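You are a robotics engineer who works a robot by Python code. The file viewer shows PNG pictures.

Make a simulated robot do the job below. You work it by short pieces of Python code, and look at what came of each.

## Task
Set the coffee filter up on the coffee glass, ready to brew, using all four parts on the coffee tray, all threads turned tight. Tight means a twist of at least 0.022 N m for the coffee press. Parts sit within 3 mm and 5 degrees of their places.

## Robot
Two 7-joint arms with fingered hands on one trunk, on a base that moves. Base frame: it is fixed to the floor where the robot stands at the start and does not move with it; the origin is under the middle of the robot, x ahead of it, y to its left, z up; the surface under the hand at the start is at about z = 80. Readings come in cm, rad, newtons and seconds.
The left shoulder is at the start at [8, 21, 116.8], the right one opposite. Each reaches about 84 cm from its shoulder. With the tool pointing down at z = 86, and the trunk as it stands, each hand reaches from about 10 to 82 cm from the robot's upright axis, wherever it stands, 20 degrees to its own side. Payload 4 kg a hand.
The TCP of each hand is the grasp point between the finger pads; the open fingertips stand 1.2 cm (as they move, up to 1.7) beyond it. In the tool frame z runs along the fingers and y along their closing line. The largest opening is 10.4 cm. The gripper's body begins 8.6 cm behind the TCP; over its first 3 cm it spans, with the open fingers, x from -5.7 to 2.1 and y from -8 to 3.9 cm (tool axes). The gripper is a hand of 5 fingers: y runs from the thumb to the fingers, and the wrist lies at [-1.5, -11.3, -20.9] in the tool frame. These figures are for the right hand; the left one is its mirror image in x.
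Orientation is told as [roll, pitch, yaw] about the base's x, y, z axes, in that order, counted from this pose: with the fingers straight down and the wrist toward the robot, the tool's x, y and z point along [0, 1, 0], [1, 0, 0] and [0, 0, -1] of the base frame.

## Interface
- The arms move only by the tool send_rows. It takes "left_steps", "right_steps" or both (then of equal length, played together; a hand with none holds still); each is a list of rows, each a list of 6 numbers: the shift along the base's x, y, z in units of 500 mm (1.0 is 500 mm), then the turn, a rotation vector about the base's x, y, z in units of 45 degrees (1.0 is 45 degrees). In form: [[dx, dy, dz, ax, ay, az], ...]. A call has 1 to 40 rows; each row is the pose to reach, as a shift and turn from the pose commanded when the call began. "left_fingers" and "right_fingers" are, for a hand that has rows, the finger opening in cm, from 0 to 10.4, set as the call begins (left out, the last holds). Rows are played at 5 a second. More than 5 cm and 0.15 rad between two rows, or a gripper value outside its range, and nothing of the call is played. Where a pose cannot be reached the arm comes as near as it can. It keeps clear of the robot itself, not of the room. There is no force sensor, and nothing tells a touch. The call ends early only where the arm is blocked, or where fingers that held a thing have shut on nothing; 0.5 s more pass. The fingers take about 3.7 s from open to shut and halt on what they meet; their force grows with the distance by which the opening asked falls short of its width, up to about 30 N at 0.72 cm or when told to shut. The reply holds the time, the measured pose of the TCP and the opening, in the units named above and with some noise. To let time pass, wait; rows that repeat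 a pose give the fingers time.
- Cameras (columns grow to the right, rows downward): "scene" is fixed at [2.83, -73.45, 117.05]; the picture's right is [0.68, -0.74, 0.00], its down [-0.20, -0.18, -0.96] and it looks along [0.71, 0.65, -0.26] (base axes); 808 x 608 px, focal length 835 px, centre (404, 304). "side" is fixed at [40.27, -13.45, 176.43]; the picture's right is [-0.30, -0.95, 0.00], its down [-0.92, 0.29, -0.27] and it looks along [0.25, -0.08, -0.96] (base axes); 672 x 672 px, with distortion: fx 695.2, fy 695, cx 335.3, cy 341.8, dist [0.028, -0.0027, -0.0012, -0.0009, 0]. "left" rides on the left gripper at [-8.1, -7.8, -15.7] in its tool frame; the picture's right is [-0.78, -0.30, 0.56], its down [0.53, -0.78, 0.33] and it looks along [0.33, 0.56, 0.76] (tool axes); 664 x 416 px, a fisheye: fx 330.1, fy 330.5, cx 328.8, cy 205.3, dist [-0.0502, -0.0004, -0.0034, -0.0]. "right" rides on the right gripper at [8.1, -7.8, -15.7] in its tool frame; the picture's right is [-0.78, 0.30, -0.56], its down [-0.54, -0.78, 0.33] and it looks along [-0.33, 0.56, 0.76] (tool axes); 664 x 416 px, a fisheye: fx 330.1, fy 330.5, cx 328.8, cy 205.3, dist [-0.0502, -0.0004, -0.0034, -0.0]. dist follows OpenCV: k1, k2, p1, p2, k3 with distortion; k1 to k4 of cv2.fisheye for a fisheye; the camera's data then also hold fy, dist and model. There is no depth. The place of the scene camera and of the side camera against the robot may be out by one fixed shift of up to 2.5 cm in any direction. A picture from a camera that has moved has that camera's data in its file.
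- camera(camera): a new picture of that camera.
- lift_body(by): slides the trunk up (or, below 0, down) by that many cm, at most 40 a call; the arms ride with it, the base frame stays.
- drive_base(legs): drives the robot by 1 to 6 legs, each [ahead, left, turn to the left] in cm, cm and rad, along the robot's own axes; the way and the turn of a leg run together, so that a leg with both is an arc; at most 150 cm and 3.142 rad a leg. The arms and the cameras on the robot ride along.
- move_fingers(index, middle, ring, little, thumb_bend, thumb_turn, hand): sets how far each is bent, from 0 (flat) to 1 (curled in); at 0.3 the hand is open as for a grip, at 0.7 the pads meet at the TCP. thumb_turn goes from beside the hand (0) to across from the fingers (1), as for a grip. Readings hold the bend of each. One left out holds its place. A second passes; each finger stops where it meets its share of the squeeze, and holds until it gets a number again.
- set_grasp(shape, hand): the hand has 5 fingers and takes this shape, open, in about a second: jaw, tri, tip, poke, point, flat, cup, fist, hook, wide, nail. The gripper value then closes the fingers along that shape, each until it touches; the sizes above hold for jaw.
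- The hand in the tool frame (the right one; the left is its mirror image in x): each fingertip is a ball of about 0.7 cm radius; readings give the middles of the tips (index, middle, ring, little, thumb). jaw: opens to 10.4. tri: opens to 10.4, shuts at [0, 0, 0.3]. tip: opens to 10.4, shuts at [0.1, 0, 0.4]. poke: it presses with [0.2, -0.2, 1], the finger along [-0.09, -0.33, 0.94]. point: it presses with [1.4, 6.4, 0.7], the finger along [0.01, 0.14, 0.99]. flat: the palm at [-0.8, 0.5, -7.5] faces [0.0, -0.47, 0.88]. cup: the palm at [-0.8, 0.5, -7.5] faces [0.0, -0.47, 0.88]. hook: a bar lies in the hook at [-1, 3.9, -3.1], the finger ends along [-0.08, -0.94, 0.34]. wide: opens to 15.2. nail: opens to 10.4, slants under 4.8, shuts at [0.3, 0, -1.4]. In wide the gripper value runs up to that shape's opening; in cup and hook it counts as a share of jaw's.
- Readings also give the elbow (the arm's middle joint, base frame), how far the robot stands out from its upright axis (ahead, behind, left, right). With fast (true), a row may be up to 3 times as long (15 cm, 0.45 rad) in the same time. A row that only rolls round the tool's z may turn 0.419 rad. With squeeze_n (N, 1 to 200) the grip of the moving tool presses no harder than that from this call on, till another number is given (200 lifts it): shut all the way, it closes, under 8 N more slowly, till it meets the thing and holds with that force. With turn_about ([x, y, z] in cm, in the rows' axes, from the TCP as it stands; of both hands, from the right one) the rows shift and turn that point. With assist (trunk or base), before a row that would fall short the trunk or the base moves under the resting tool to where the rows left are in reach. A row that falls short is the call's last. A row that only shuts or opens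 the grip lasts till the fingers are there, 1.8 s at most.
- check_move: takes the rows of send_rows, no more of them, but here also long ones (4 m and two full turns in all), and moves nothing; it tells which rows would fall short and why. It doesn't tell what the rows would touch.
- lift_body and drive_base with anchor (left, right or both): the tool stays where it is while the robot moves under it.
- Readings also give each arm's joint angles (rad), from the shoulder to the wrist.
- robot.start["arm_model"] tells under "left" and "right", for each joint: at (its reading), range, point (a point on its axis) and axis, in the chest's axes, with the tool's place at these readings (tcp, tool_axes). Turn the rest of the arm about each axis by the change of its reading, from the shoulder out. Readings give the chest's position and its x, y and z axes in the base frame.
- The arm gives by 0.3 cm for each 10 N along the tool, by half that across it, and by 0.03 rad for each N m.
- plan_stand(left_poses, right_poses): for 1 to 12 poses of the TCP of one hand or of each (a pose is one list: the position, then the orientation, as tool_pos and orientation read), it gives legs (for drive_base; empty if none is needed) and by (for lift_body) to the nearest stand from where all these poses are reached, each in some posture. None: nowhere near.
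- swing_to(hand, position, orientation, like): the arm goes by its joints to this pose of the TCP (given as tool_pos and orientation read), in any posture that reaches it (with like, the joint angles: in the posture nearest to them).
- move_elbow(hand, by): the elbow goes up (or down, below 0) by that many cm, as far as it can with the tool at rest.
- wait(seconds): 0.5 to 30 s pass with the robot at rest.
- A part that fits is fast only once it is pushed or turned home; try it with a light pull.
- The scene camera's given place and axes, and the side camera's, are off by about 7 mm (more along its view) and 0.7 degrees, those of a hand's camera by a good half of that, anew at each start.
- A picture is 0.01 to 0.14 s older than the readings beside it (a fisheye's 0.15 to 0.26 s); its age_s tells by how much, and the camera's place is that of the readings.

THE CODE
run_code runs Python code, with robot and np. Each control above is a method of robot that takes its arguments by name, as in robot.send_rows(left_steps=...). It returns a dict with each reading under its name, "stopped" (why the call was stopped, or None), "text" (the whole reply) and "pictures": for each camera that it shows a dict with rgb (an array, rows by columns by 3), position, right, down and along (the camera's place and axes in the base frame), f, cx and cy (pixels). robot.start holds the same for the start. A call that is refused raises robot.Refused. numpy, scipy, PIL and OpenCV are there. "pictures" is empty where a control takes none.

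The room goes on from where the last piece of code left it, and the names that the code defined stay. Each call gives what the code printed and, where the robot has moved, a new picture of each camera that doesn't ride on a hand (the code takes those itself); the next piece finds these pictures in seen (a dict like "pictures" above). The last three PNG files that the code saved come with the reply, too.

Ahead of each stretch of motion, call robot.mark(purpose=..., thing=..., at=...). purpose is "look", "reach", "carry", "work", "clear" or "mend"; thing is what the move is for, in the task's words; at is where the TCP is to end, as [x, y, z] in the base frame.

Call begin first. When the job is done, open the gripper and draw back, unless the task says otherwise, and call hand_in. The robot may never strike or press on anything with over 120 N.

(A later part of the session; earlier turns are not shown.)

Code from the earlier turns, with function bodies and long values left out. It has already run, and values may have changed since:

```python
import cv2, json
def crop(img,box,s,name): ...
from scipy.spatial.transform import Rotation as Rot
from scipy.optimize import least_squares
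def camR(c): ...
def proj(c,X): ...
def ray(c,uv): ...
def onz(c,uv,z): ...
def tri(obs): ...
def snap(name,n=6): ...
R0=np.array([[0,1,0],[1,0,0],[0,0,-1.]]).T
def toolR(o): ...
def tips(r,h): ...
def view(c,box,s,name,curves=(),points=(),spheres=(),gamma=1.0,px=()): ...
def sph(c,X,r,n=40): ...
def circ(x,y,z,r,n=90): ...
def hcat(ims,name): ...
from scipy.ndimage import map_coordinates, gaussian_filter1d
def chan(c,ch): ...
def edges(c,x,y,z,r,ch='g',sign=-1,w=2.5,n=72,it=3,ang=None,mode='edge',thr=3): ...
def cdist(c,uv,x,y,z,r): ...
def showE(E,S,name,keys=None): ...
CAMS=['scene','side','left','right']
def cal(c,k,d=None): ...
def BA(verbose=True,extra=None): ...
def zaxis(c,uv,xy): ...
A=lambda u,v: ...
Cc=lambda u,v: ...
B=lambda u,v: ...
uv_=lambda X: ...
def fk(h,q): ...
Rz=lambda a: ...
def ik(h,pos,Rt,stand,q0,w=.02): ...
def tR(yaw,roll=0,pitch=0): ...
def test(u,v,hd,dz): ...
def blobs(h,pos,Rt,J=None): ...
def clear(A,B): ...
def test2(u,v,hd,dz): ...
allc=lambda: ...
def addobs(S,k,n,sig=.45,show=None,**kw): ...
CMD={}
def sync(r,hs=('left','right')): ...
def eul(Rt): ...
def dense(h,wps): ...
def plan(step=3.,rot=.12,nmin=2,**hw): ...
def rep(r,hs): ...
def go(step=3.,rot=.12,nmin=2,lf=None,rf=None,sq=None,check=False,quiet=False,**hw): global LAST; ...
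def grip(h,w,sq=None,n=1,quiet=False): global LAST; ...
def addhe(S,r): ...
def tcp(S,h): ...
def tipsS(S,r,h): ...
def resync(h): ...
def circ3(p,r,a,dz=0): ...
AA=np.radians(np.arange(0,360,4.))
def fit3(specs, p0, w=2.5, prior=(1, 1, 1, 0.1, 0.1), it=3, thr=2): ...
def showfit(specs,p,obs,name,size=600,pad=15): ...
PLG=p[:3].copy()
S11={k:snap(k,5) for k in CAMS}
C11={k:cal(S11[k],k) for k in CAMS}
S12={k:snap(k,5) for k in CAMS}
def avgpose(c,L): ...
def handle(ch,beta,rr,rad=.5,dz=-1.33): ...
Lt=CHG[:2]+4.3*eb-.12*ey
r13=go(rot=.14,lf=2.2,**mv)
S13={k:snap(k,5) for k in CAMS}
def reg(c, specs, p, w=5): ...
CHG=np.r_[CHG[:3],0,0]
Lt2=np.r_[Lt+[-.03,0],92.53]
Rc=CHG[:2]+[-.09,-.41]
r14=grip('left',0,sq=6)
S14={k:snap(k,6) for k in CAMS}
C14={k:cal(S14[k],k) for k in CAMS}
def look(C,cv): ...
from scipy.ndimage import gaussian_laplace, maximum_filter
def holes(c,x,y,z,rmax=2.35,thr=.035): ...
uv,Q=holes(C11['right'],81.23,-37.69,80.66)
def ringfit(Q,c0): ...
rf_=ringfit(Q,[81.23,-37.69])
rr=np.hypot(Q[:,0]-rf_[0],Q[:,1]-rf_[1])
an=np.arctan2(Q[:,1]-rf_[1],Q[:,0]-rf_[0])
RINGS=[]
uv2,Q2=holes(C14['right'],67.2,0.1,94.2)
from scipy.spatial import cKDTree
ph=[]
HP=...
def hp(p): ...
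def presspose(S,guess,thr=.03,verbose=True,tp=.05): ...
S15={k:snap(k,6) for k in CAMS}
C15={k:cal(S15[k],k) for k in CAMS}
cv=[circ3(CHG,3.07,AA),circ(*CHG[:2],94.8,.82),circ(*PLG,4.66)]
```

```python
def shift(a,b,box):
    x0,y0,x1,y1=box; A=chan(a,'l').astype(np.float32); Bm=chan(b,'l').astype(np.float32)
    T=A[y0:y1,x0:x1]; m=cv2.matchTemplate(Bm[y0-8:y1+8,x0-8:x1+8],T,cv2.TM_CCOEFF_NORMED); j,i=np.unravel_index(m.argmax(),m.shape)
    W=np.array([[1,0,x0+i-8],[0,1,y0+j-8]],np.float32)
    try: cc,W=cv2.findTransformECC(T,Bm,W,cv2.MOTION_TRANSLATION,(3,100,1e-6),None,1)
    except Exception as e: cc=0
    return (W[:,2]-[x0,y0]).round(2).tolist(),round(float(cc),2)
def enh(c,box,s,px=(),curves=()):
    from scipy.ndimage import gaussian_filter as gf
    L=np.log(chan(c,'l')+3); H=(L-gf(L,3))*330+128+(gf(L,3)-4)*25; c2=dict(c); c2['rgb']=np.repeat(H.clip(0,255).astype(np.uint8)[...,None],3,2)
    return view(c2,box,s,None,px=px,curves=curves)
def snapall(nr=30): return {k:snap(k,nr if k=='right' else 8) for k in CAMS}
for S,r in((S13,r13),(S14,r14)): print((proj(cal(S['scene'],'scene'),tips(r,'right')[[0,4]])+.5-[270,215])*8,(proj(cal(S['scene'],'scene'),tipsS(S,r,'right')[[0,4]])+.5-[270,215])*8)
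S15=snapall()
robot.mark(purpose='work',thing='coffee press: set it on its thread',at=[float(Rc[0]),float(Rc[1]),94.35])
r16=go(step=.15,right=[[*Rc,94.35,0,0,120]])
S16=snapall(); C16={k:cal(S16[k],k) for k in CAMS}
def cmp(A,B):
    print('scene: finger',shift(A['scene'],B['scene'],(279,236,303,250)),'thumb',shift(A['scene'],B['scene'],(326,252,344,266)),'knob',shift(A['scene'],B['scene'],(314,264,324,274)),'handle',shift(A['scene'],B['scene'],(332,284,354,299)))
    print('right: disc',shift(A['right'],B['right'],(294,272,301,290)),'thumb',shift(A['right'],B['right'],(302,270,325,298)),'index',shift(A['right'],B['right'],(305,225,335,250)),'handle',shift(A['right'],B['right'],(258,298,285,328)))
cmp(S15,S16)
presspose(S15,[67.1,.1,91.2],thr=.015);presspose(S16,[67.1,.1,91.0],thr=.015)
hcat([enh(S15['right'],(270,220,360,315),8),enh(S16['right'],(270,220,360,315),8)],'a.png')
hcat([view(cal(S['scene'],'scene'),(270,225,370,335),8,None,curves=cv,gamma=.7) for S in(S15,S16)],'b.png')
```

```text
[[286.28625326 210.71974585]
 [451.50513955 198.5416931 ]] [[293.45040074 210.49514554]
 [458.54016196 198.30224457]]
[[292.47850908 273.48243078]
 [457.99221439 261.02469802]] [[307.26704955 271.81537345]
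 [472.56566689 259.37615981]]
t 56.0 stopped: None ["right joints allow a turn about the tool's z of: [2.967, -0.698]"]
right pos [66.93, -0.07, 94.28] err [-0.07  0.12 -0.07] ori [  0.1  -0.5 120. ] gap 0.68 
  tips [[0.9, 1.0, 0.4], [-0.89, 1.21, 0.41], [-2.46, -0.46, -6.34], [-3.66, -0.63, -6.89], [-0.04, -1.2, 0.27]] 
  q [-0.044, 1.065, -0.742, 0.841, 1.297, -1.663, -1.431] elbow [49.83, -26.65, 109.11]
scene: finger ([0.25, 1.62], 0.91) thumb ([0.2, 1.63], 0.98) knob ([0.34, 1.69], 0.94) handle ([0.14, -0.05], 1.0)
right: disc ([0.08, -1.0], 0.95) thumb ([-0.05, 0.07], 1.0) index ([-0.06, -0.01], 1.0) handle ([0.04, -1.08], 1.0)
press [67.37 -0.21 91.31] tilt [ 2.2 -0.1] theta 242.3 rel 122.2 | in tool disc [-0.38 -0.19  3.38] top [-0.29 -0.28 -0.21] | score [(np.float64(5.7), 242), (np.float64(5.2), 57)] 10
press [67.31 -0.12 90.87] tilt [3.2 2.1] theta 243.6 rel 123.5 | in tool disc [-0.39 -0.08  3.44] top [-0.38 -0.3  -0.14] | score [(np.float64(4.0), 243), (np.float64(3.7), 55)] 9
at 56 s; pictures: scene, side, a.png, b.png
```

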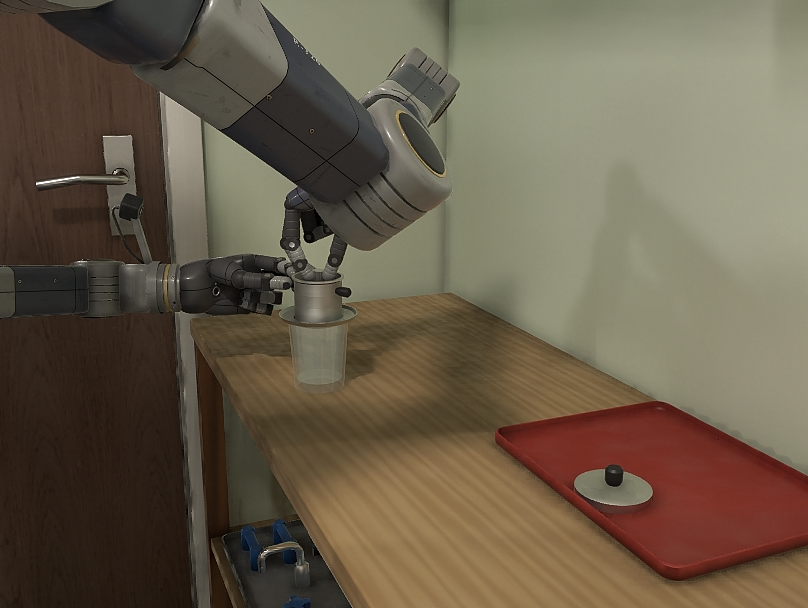

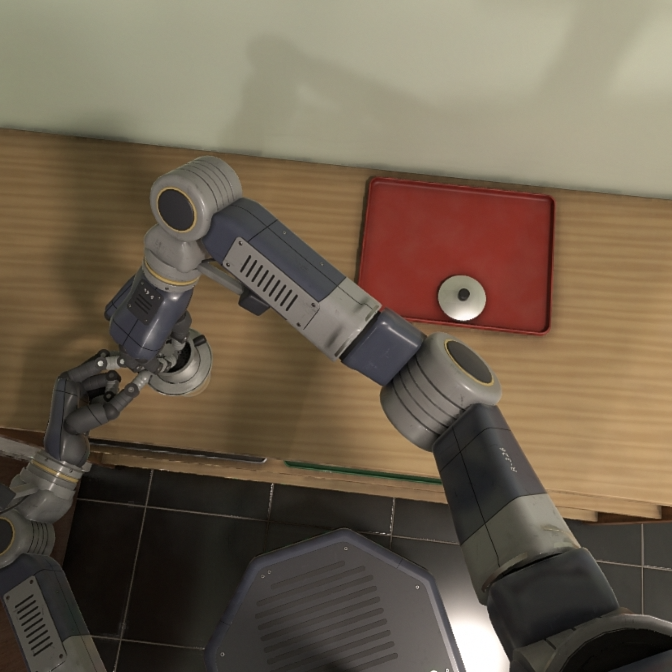

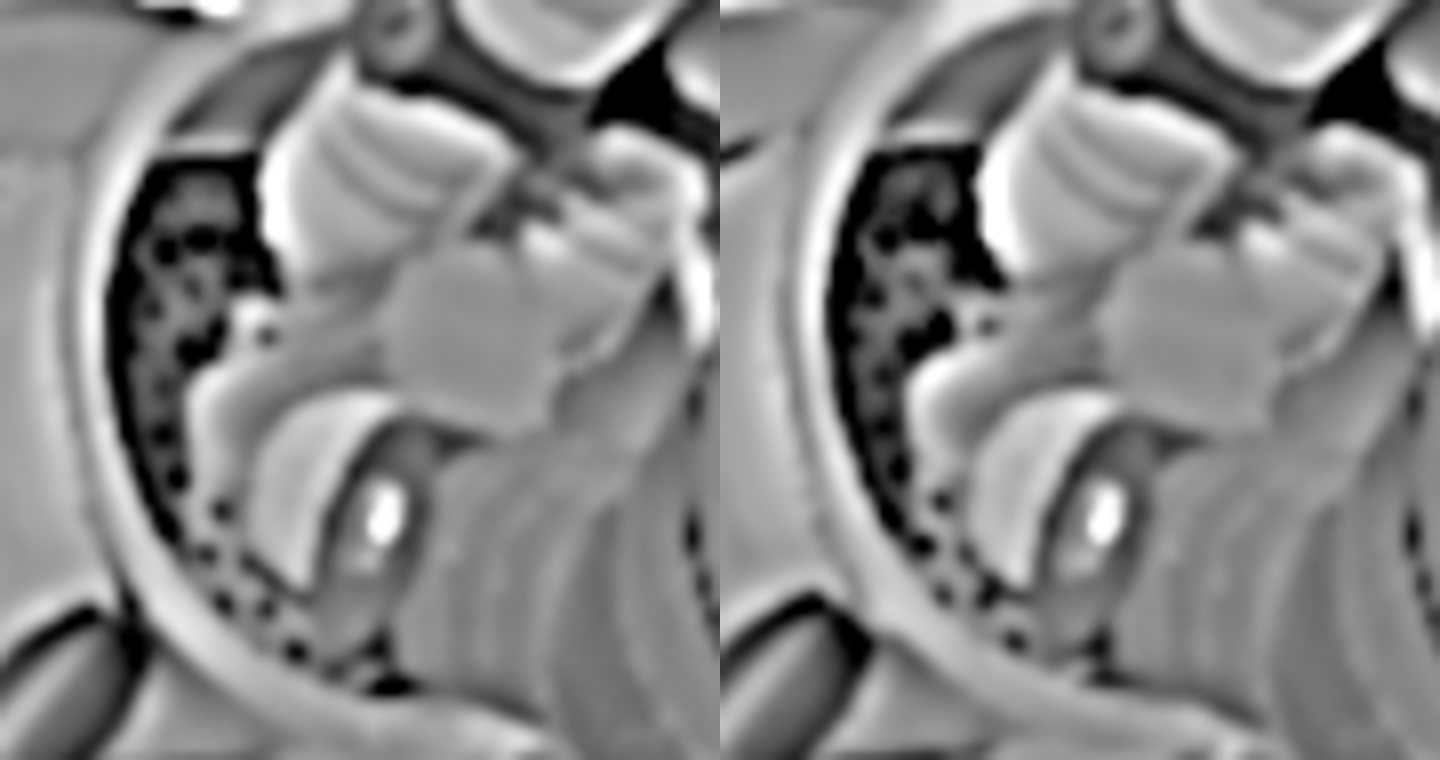

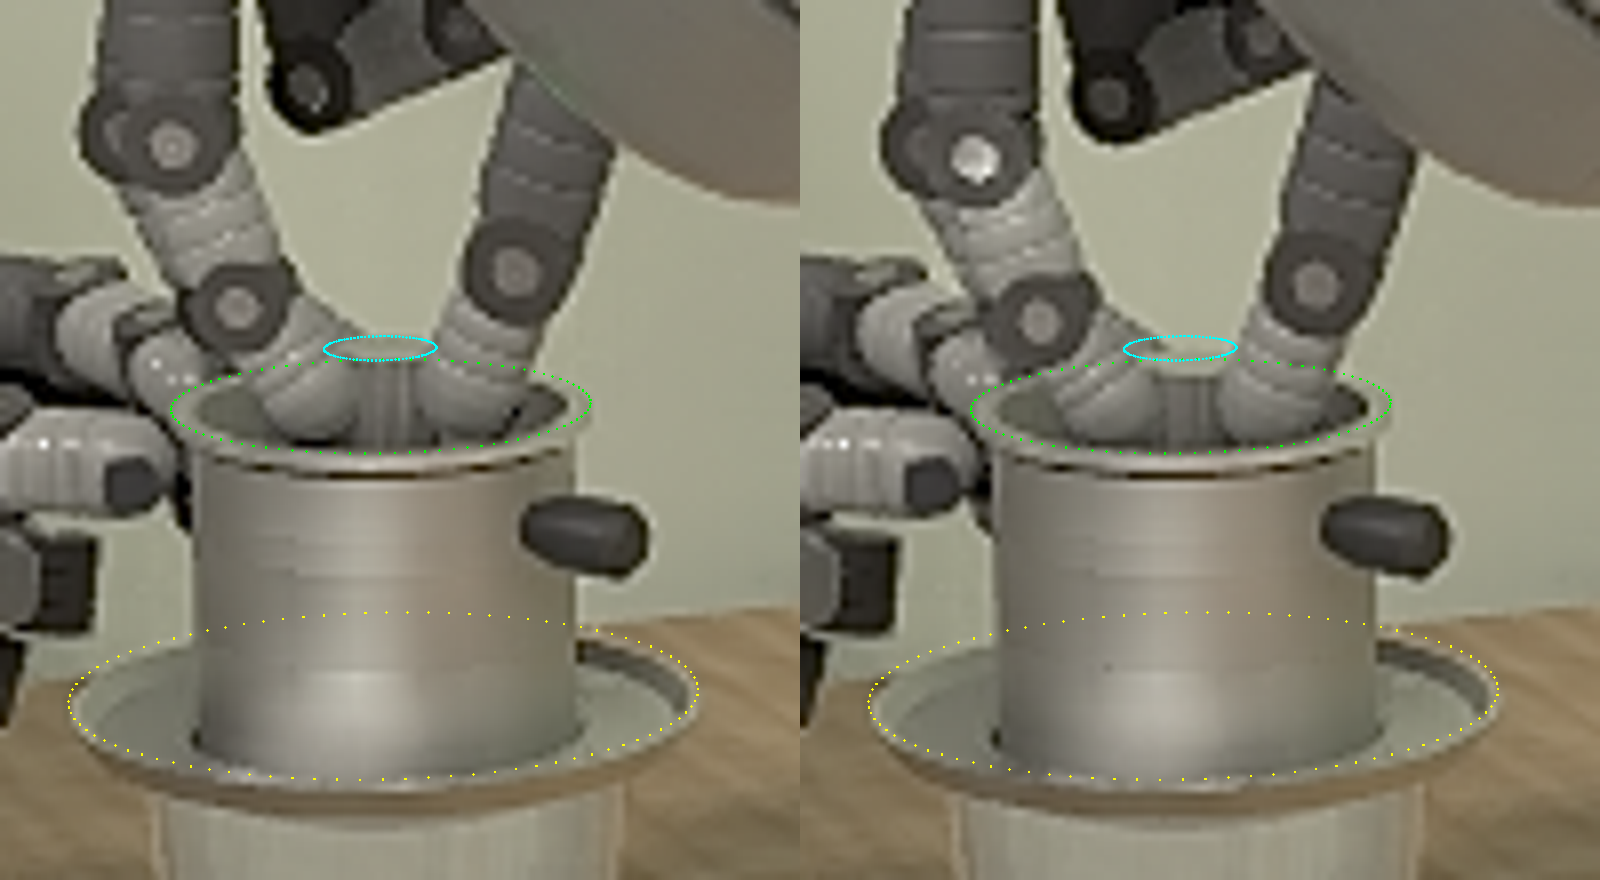

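```python
a=robot.camera(camera='right')['pictures']['right']['rgb']; b=robot.camera(camera='right')['pictures']['right']['rgb']; print('frame diff',np.abs(a.astype(float)-b).mean())
OFF=np.array([-.16,.16,0])
AX=np.r_[Rc,0]+tR(120)@OFF; print(AX)
def at(yaw,z,d=(0,0)): return [*((AX-tR(yaw)@OFF)[:2]+d),z,0,0,yaw]
def turn(y1,z1,d=(0,0),rot=.14,**kw):
    y0=eul(CMD['right'][1])[2]; z0=CMD['right'][0][2]; d0=CMD['right'][0][:2]-at(y0,z0)[:2]; n=max(2,int(abs(y1-y0)/10))
    return go(rot=rot,right=[at(y0+(y1-y0)*t,z0+(z1-z0)*t,d0+(np.array(d)-d0)*t) for t in np.linspace(0,1,n+1)[1:]],**kw)
turn(-55,94.25,check=True)
robot.mark(purpose='work',thing='coffee press: screw it down clockwise',at=[float(AX[0]),float(AX[1]),94.3])
r17=turn(60,94.32,d=(.02,.06))
S17=snapall(); C17={k:cal(S17[k],k) for k in CAMS}
def stack(A,B):
    print('left cam: rim',shift(A['left'],B['left'],(380,285,415,312)),'rim top',shift(A['left'],B['left'],(352,220,374,238)),'plate',shift(A['left'],B['left'],(325,325,375,357)),'tray',shift(A['left'],B['left'],(378,330,450,385)))
stack(S16,S17)
cv=[circ3(CHG,3.07,AA),circ(*CHG[:2],94.6,.82),circ(*PLG,4.66)]
def look2(A,B):
    hcat([view(cal(S['left'],'left'),(320,205,450,365),6,None) for S in(A,B)],'a.png')
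    hcat([enh(S['right'],(270,220,360,315),8) for S in(A,B)],'b.png')
    hcat([view(cal(B['scene'],'scene'),(270,215,370,335),6,None,curves=cv,gamma=.7),view(cal(B['right'],'right'),(215,195,385,355),5,None,curves=cv)],'c.png')
look2(S16,S17)
```

```text
frame diff 5.944226424930491
[67.0573591   0.02508383  0.        ]
28 every row is in reach
right fingertips at the last pose, as now bent (base frame): [[68.4, -0.1, 93.8], [67.1, -1.3, 93.8], [64.8, -0.8, 100.6], [63.7, -1.4, 101.1], [66.4, 1.2, 93.9]]
t 58.2 stopped: None ["right joints allow a turn about the tool's z of: [1.92, -1.745]"]
right pos [66.85, 0.05, 94.37] err [-0.01  0.02  0.05] ori [ 0.  -0.3 60.1] gap 0.76 
  tips [[0.9, 1.0, 0.4], [-0.8, 1.3, 0.42], [-2.46, -0.46, -6.34], [-3.66, -0.63, -6.89], [0.04, -1.1, 0.34]] 
  q [0.112, 0.742, -0.775, 1.461, 0.726, -1.354, -0.281] elbow [43.32, -29.77, 101.73]
left cam: rim ([0.23, 1.07], 0.92) rim top ([13.36, -8.27], 0.68) plate ([0.32, 0.65], 0.87) tray ([-0.1, -0.08], 0.98)
at 58 s; pictures: scene, side, a.png, b.png, c.png
```

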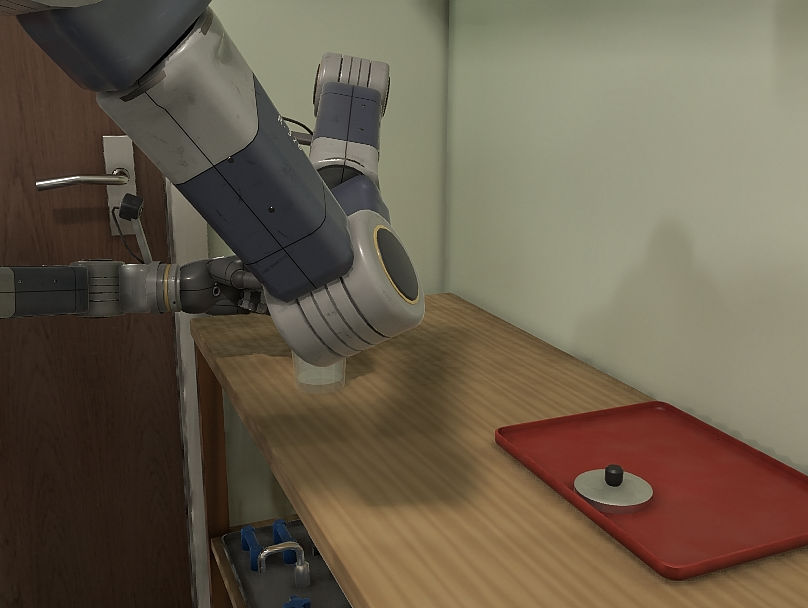

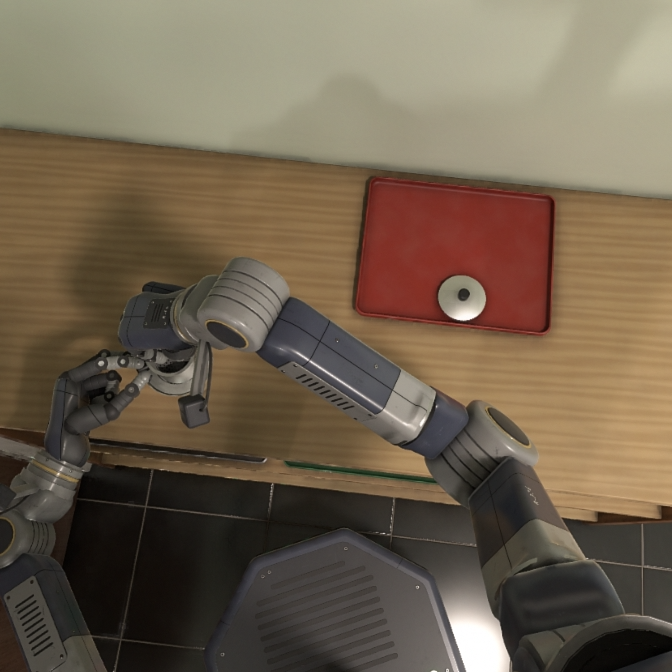

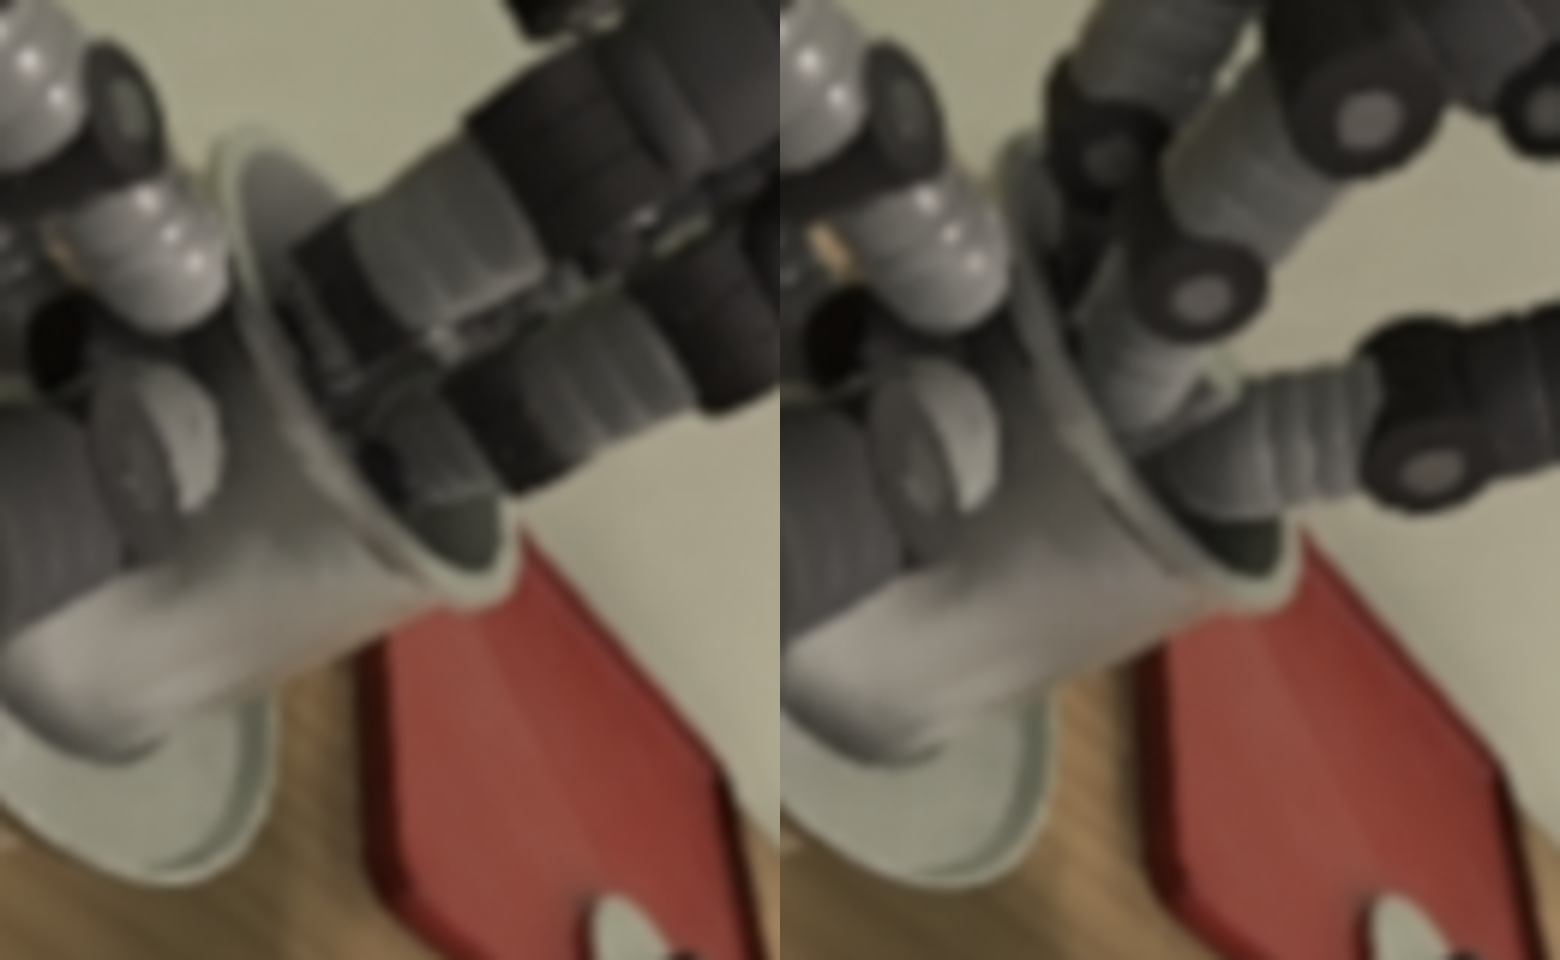

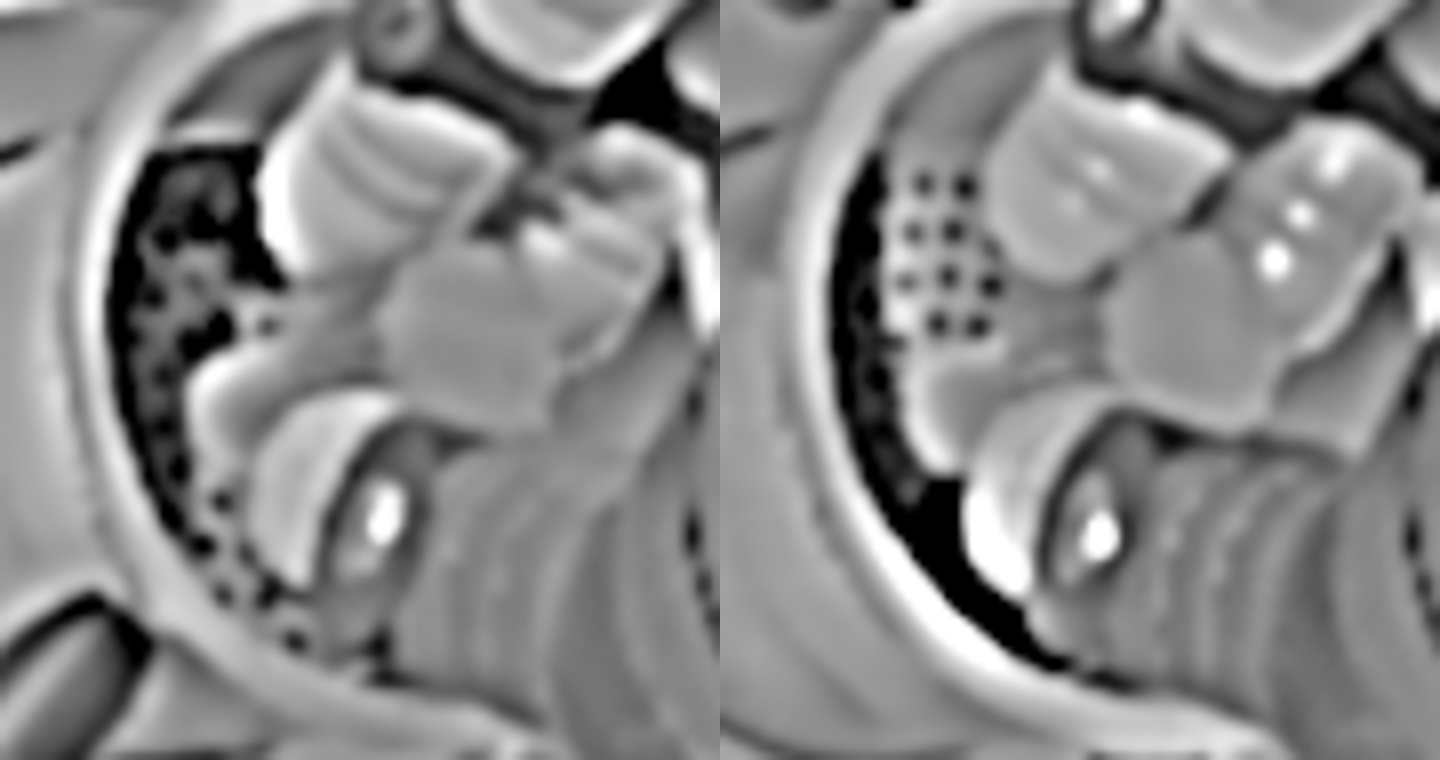

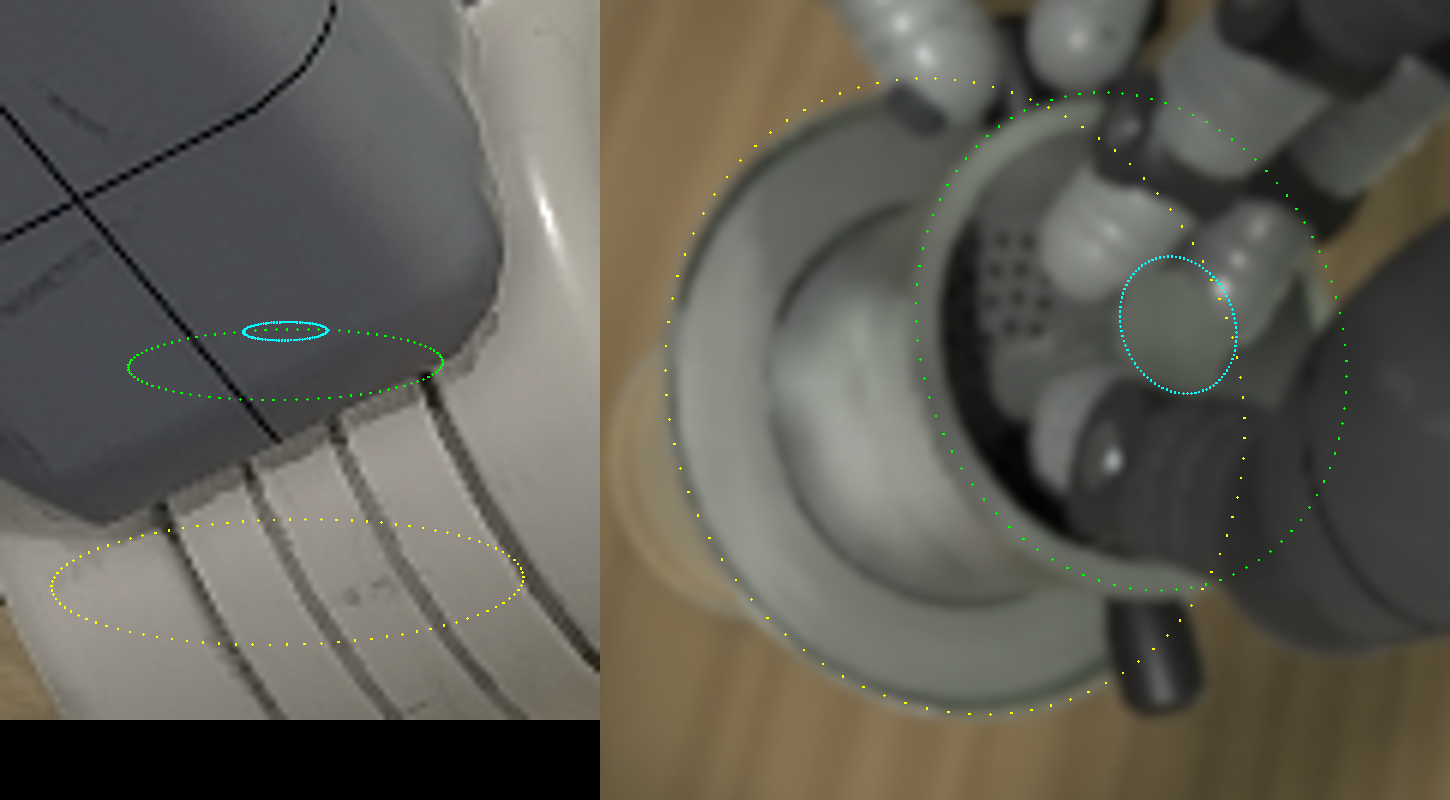

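```python
def dd(y): return np.array([np.interp(y,DY,DX_),np.interp(y,DY,DY_)])
DY=[-55,0,60,120]; DX_=[.12,.1,.07,0]; DY_=[.2,.18,.09,0]
def turn(y1,z1,rot=.14,**kw):
    y0=eul(CMD['right'][1])[2]; z0=CMD['right'][0][2]; n=max(2,int(abs(y1-y0)/10))
    return go(rot=rot,right=[at(y0+(y1-y0)*t,z0+(z1-z0)*t,dd(y0+(y1-y0)*t)) for t in np.linspace(0,1,n+1)[1:]],**kw)
r18=turn(-55,94.25)
S18=snapall(); stack(S17,S18); stack(S16,S18); look2(S17,S18)
from scipy.ndimage import gaussian_filter as gf
MASK=np.zeros((416,664),np.uint8); cv2.fillPoly(MASK,[(np.array([[90,100],[255,150],[245,220],[280,290],[290,350],[235,430],[235,520],[290,590],[305,680],[90,680]])/8+[270,220]).astype(np.int32)],1)
def toolcam(S):
    c=cal(S['right'],'right'); t,Rt=tcp(S,'right'); M=R0@Rt.T; c2=dict(c); c2.pop('raw')
    c2['position']=M@(c['position']-t); c2['right'],c2['down'],c2['along']=camR(c)@M.T; return c2,eul(Rt)[2]
def pp2(S,zr=-.5,zd=-3.42,dz=(0,),mask=None,show=False):
    # frame: origin TCP, X = tool y, Y = tool x, Z up
    c,yaw=toolcam(S); mask=MASK if mask is None else mask
    L=np.log(chan(c,'l')+4); a=gf(L,1.15,order=(0,2)); b=gf(L,1.15,order=(2,0)); d=gf(L,1.15,order=(1,1)); F=np.clip((a+b)/2-np.sqrt(((a-b)/2)**2+d*d),-.01,.03)
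    e=edges(c,.15,-.1,zr,2.67,sign=1,w=4,ang=[(50,215)],thr=1.5); rim=e[1]
    m2=np.zeros_like(mask); cv2.fillPoly(m2,[proj(c,circ(*rim[:3],rim[3]-.13)).round().astype(np.int32)],1); m2=m2*mask; F=F*m2
    res=[]; ths=np.arange(0,360,1.)
    for z in zd+np.array(dz):
        X=np.concatenate([hp(np.array([.15,-.08,z,0,0,np.radians(t)])) for t in ths]); U=proj(c,X)
        for du in np.arange(-3,3.1,.5):
            for dv in np.arange(-3,3.1,.5):
                s=map_coordinates(F,[U[:,1]+dv,U[:,0]+du],order=1).reshape(360,-1).sum(1)
                for i in np.argsort(-s)[:8]: res.append((s[i],ths[i],du,dv,z))
    res.sort(reverse=True); top=[]
    for r_ in res:
        if all(abs((r_[1]-t[1]+180)%360-180)>8 for t in top): top.append(r_)
        if len(top)==3: break
    s,th,du,dv,z=top[0]; ctr=onz(c,proj(c,[.15,-.08,z])+[du,dv],z)[0]
    print('yaw %.1f'%yaw,'rim',rim.round(2),'disc',ctr.round(2),'rel',[(round(t[0],2),(t[1]+180)%360-180) for t in top],'abs',round((th+yaw)%360,1))
    return enh(c,(270,220,360,315),8,px=proj(c,hp(np.r_[ctr,0,0,np.radians(th)])))
for S in(S15,S16,S17,S18): pp2(S)
```

```text
t 62.0 stopped: None ["right joints allow a turn about the tool's z of: [0.0, -3.665]"]
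right pos [67.19, 0.41, 94.2] err [-0.03 -0.04 -0.05] ori [ -0.3  -0.3 -54.9] gap 0.75 
  tips [[0.9, 0.93, 0.43], [-0.78, 1.31, 0.29], [-2.46, -0.46, -6.34], [-3.66, -0.63, -6.89], [-0.02, -1.18, 0.23]] 
  q [-0.564, 0.918, -0.468, 1.011, -0.295, -2.016, 1.682] elbow [44.21, -14.87, 105.03]
left cam: rim ([-0.34, -2.09], 0.86) rim top ([-2.02, 21.59], 0.83) plate ([1.0, -0.57], 0.75) tray ([0.28, 0.04], 0.97)
left cam: rim ([-0.29, -1.05], 0.86) rim top ([0.12, -1.27], 0.97) plate ([1.64, 0.21], 0.65) tray ([0.2, 0.04], 0.99)
yaw 120.0 rim [ 0.06 -0.05 -0.5   2.64] disc [ 0.15 -0.16 -3.42] rel [(np.float32(0.49), np.float64(1.0)), (np.float32(0.46), np.float64(-58.0)), (np.float32(0.46), np.float64(59.0))] abs 121.0
yaw 120.0 rim [ 0.17 -0.06 -0.5   2.69] disc [ 0.22 -0.14 -3.42] rel [(np.float32(0.49), np.float64(0.0)), (np.float32(0.47), np.float64(59.0)), (np.float32(0.46), np.float64(-58.0))] abs 120.0
yaw 60.0 rim [ 0.22 -0.08 -0.5   2.71] disc [ 0.2  -0.1  -3.42] rel [(np.float32(0.49), np.float64(2.0)), (np.float32(0.49), np.float64(-56.0)), (np.float32(0.44), np.float64(60.0))] abs 62.0
yaw -55.1 rim [ 0.2  -0.16 -0.5   2.75] disc [ 0.12 -0.09 -3.42] rel [(np.float32(0.43), np.float64(3.0)), (np.float32(0.41), np.float64(61.0)), (np.float32(0.4), np.float64(-56.0))] abs 307.9
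at 62 s; pictures: scene, side, a.png, b.png, c.png
```

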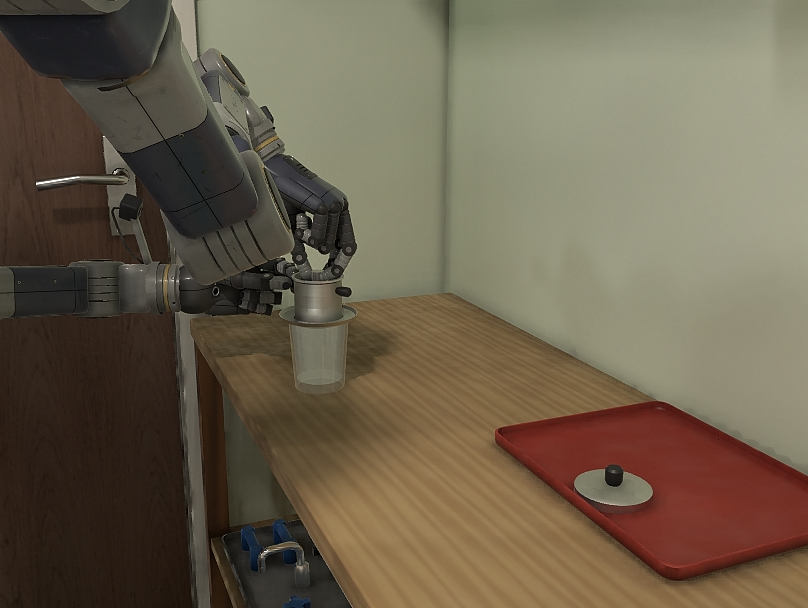

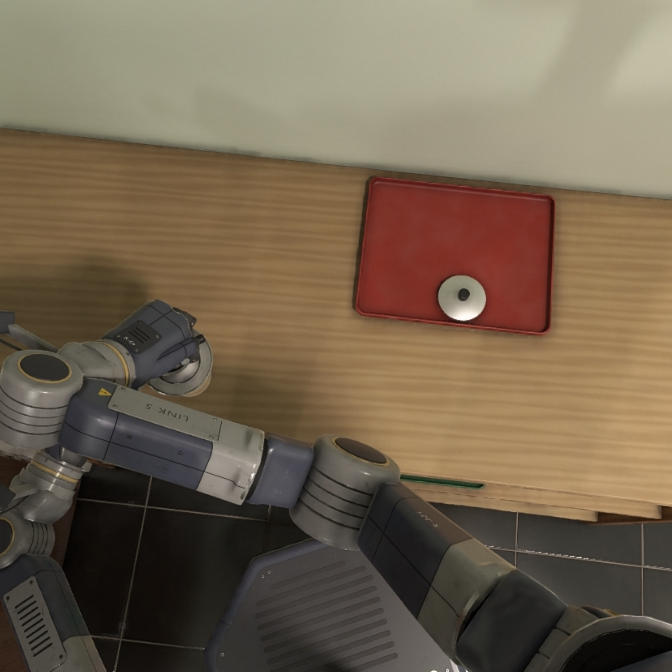

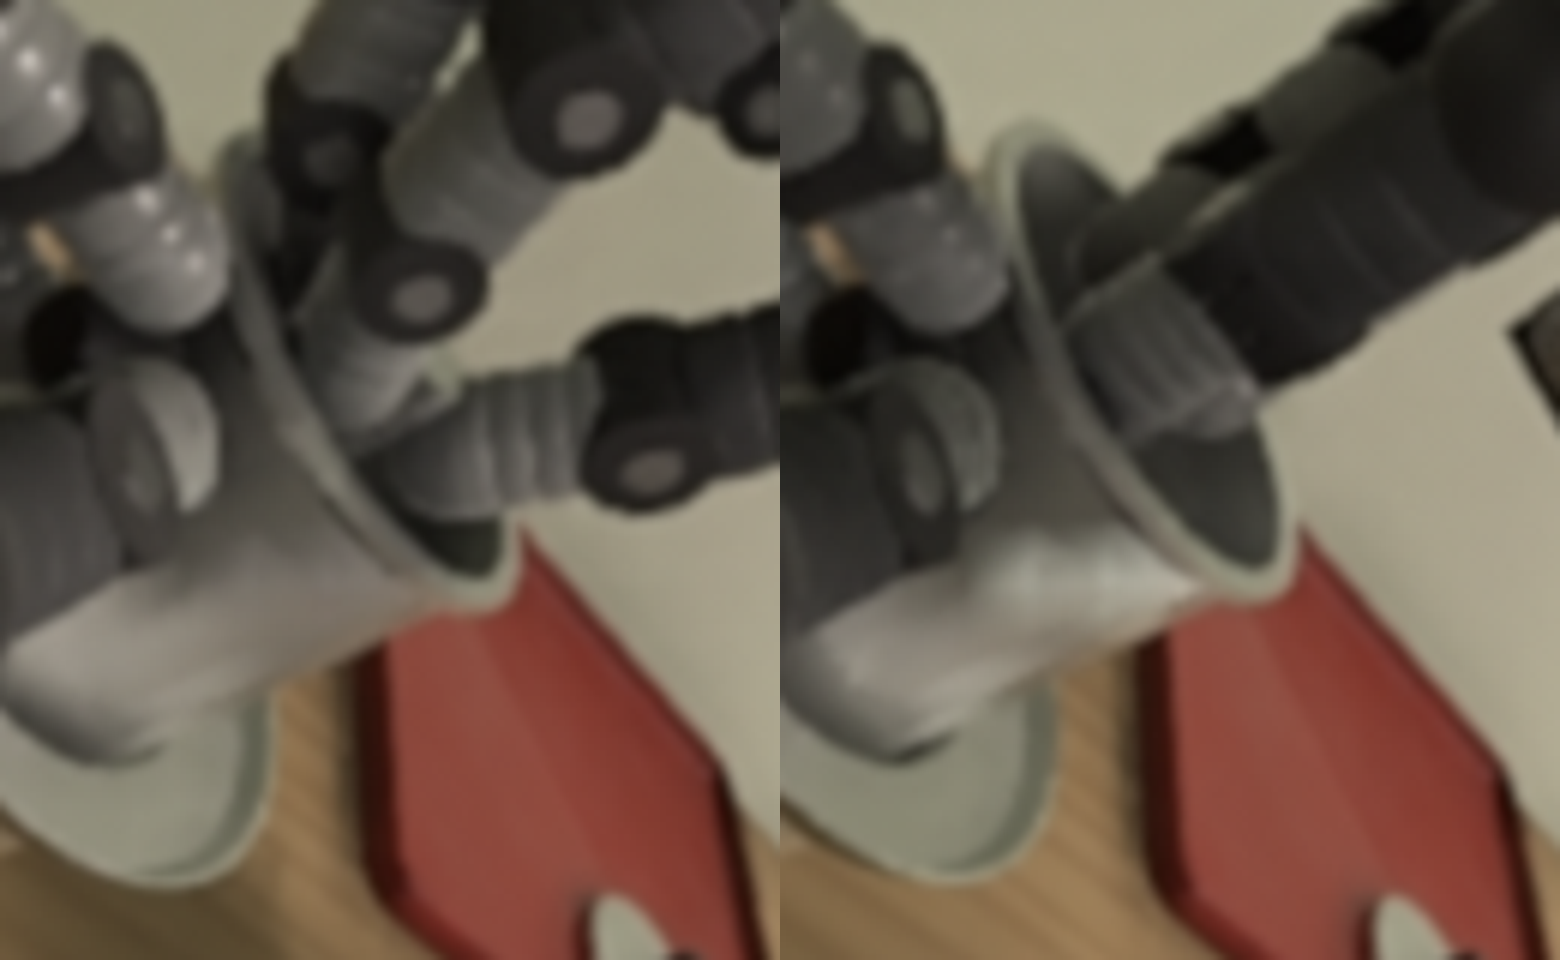

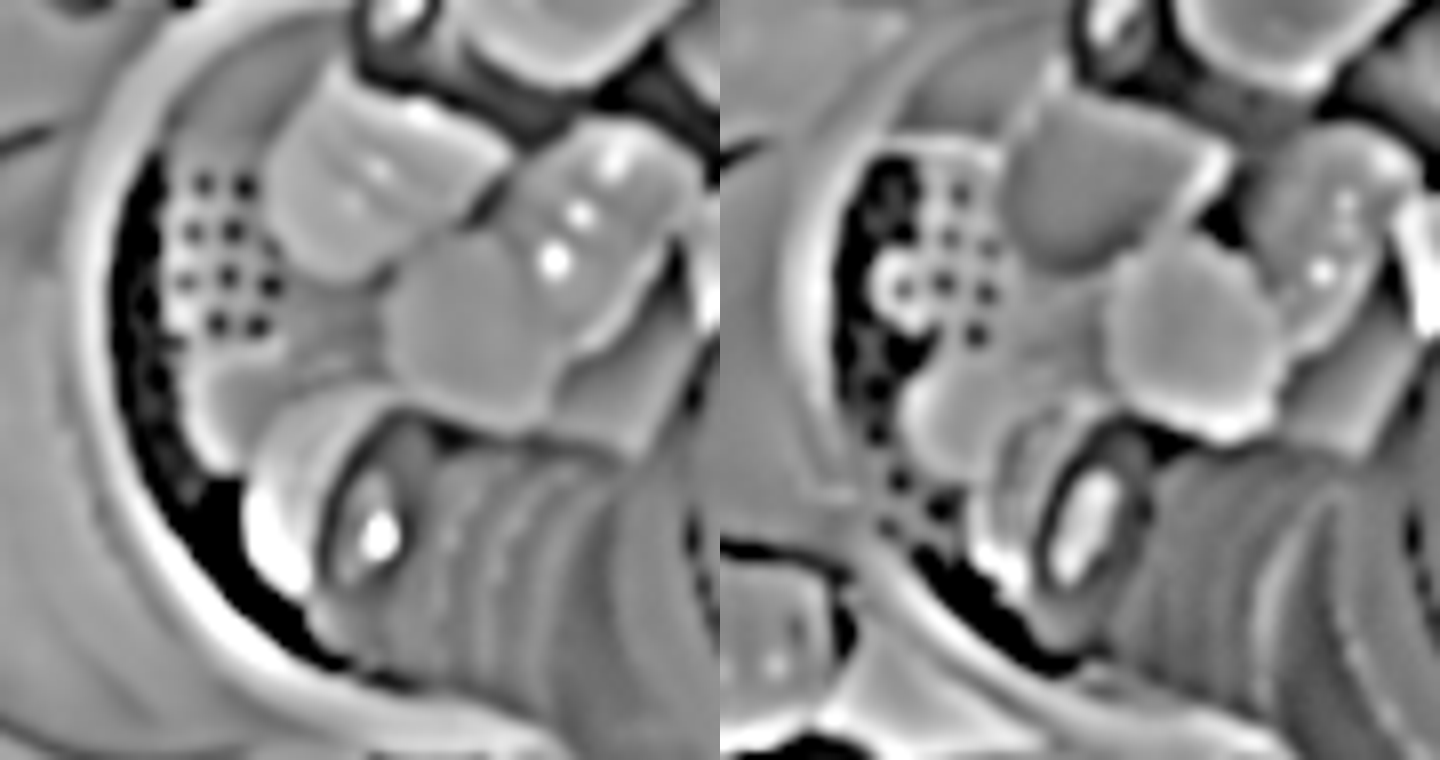

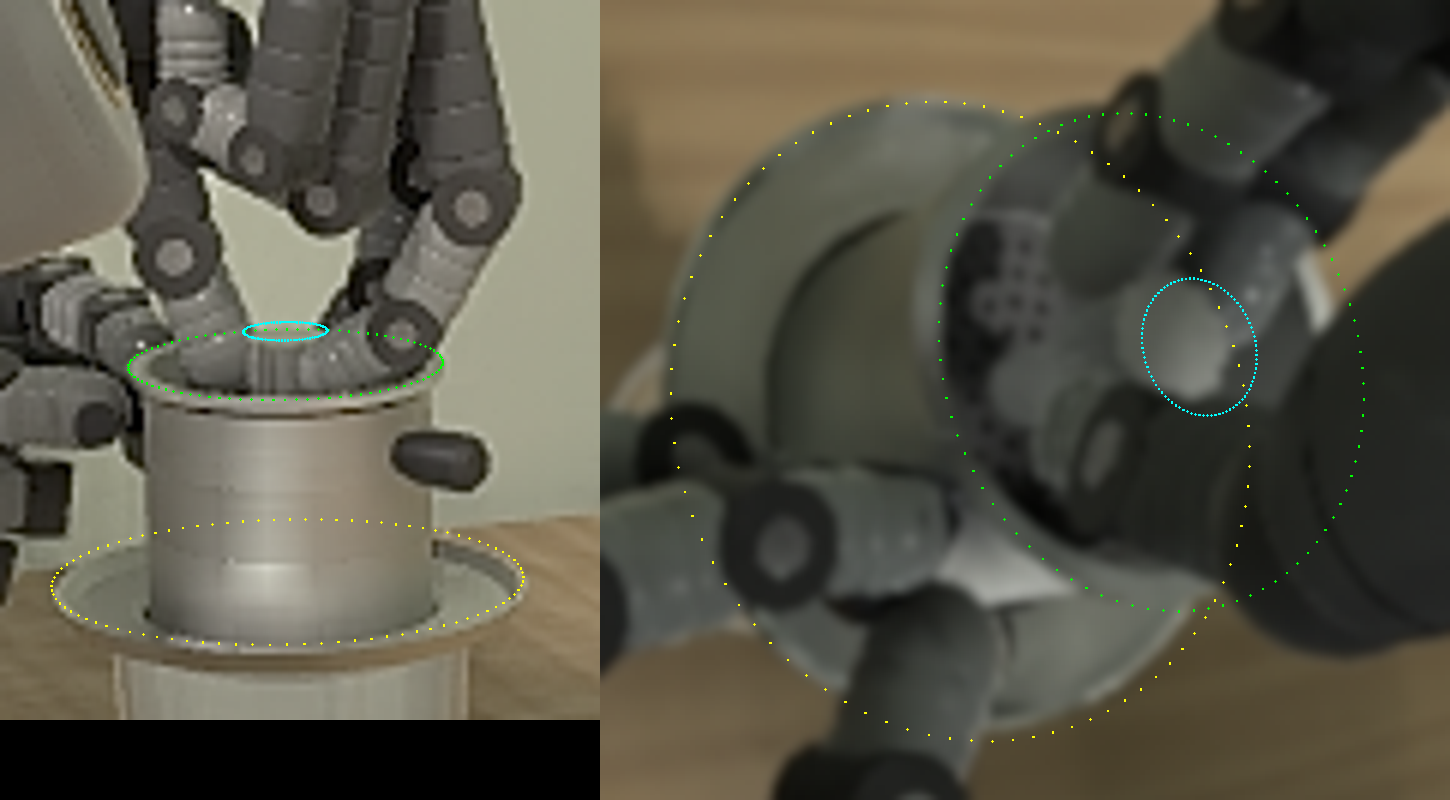

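```python
DY=[-55,0,60,120,135]; DX_=[.05,.06,.07,0,-.01]; DY_=[.16,.14,.09,0,-.02]
robot.mark(purpose='work',thing='coffee press: new grip for the next half turn',at=[float(AX[0]),float(AX[1]),94.5])
grip('right',1.7)
def back(z1,y1=132,up=1.3):
    y0=eul(CMD['right'][1])[2]; z0=CMD['right'][0][2]; zt=z1+up
    w=[at(y0+1,z0+.6*(zt-z0),dd(y0))]+[at(y,zt,dd(y)) for y in np.linspace(y0+14,y1-14,8)]+[at(y1-1,z1+.7,dd(y1)),at(y1,z1,dd(y1))]
    return go(step=.5,rot=.145,right=w)
r19=back(94.52)
S19=snapall(); stack(S16,S19); look2(S18,S19); pp2(S19,zr=-.6,zd=-3.65)
hcat([view(cal(S['scene'],'scene'),(285,245,355,305),11,None,curves=[circ(*CHG[:2],94.6,.82),circ(*CHG[:2],94.4,.82)],gamma=.8) for S in(S16,S19)],'a.png')
```

```text
t 63.3 stopped: None ["right joints allow a turn about the tool's z of: [0.0, -3.665]"]
right pos [67.18, 0.36, 94.18] err [-0.04 -0.09 -0.07] ori [ -0.4  -0.3 -55. ] gap 1.63 
  tips [[0.89, 1.52, 0.35], [-0.78, 1.75, 0.27], [-2.46, -0.46, -6.34], [-3.66, -0.63, -6.89], [0.01, -1.73, 0.28]] 
  q [-0.562, 0.916, -0.469, 1.014, -0.297, -2.018, 1.681] elbow [43.87, -14.82, 104.97]
t 70.1 stopped: None ["right joints allow a turn about the tool's z of: [4.363, -0.524]"]
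right pos [67.11, -0.28, 94.54] err [ 0.07 -0.06  0.02] ori [  0.2  -0.6 132.1] gap 1.48 
  tips [[0.89, 1.52, 0.35], [-0.83, 1.6, 0.37], [-2.5, -0.65, -5.51], [-3.65, -0.87, -6.21], [-0.06, -1.68, 0.28]] 
  q [-0.18, 1.107, -0.513, 0.665, 1.114, -1.822, -1.686] elbow [50.2, -22.74, 109.74]
left cam: rim ([0.08, 0.52], 0.56) rim top ([0.02, 0.0], 0.99) plate ([1.05, 0.44], 0.84) tray ([0.01, -0.04], 1.0)
yaw 132.1 rim [ 0.19 -0.24 -0.6   2.78] disc [ 0.22 -0.22 -3.65] rel [(np.float32(0.3), np.float64(175.0)), (np.float32(0.28), np.float64(117.0)), (np.float32(0.28), np.float64(-126.0))] abs 307.1
at 70 s; pictures: scene, side, b.png, c.png, a.png
```

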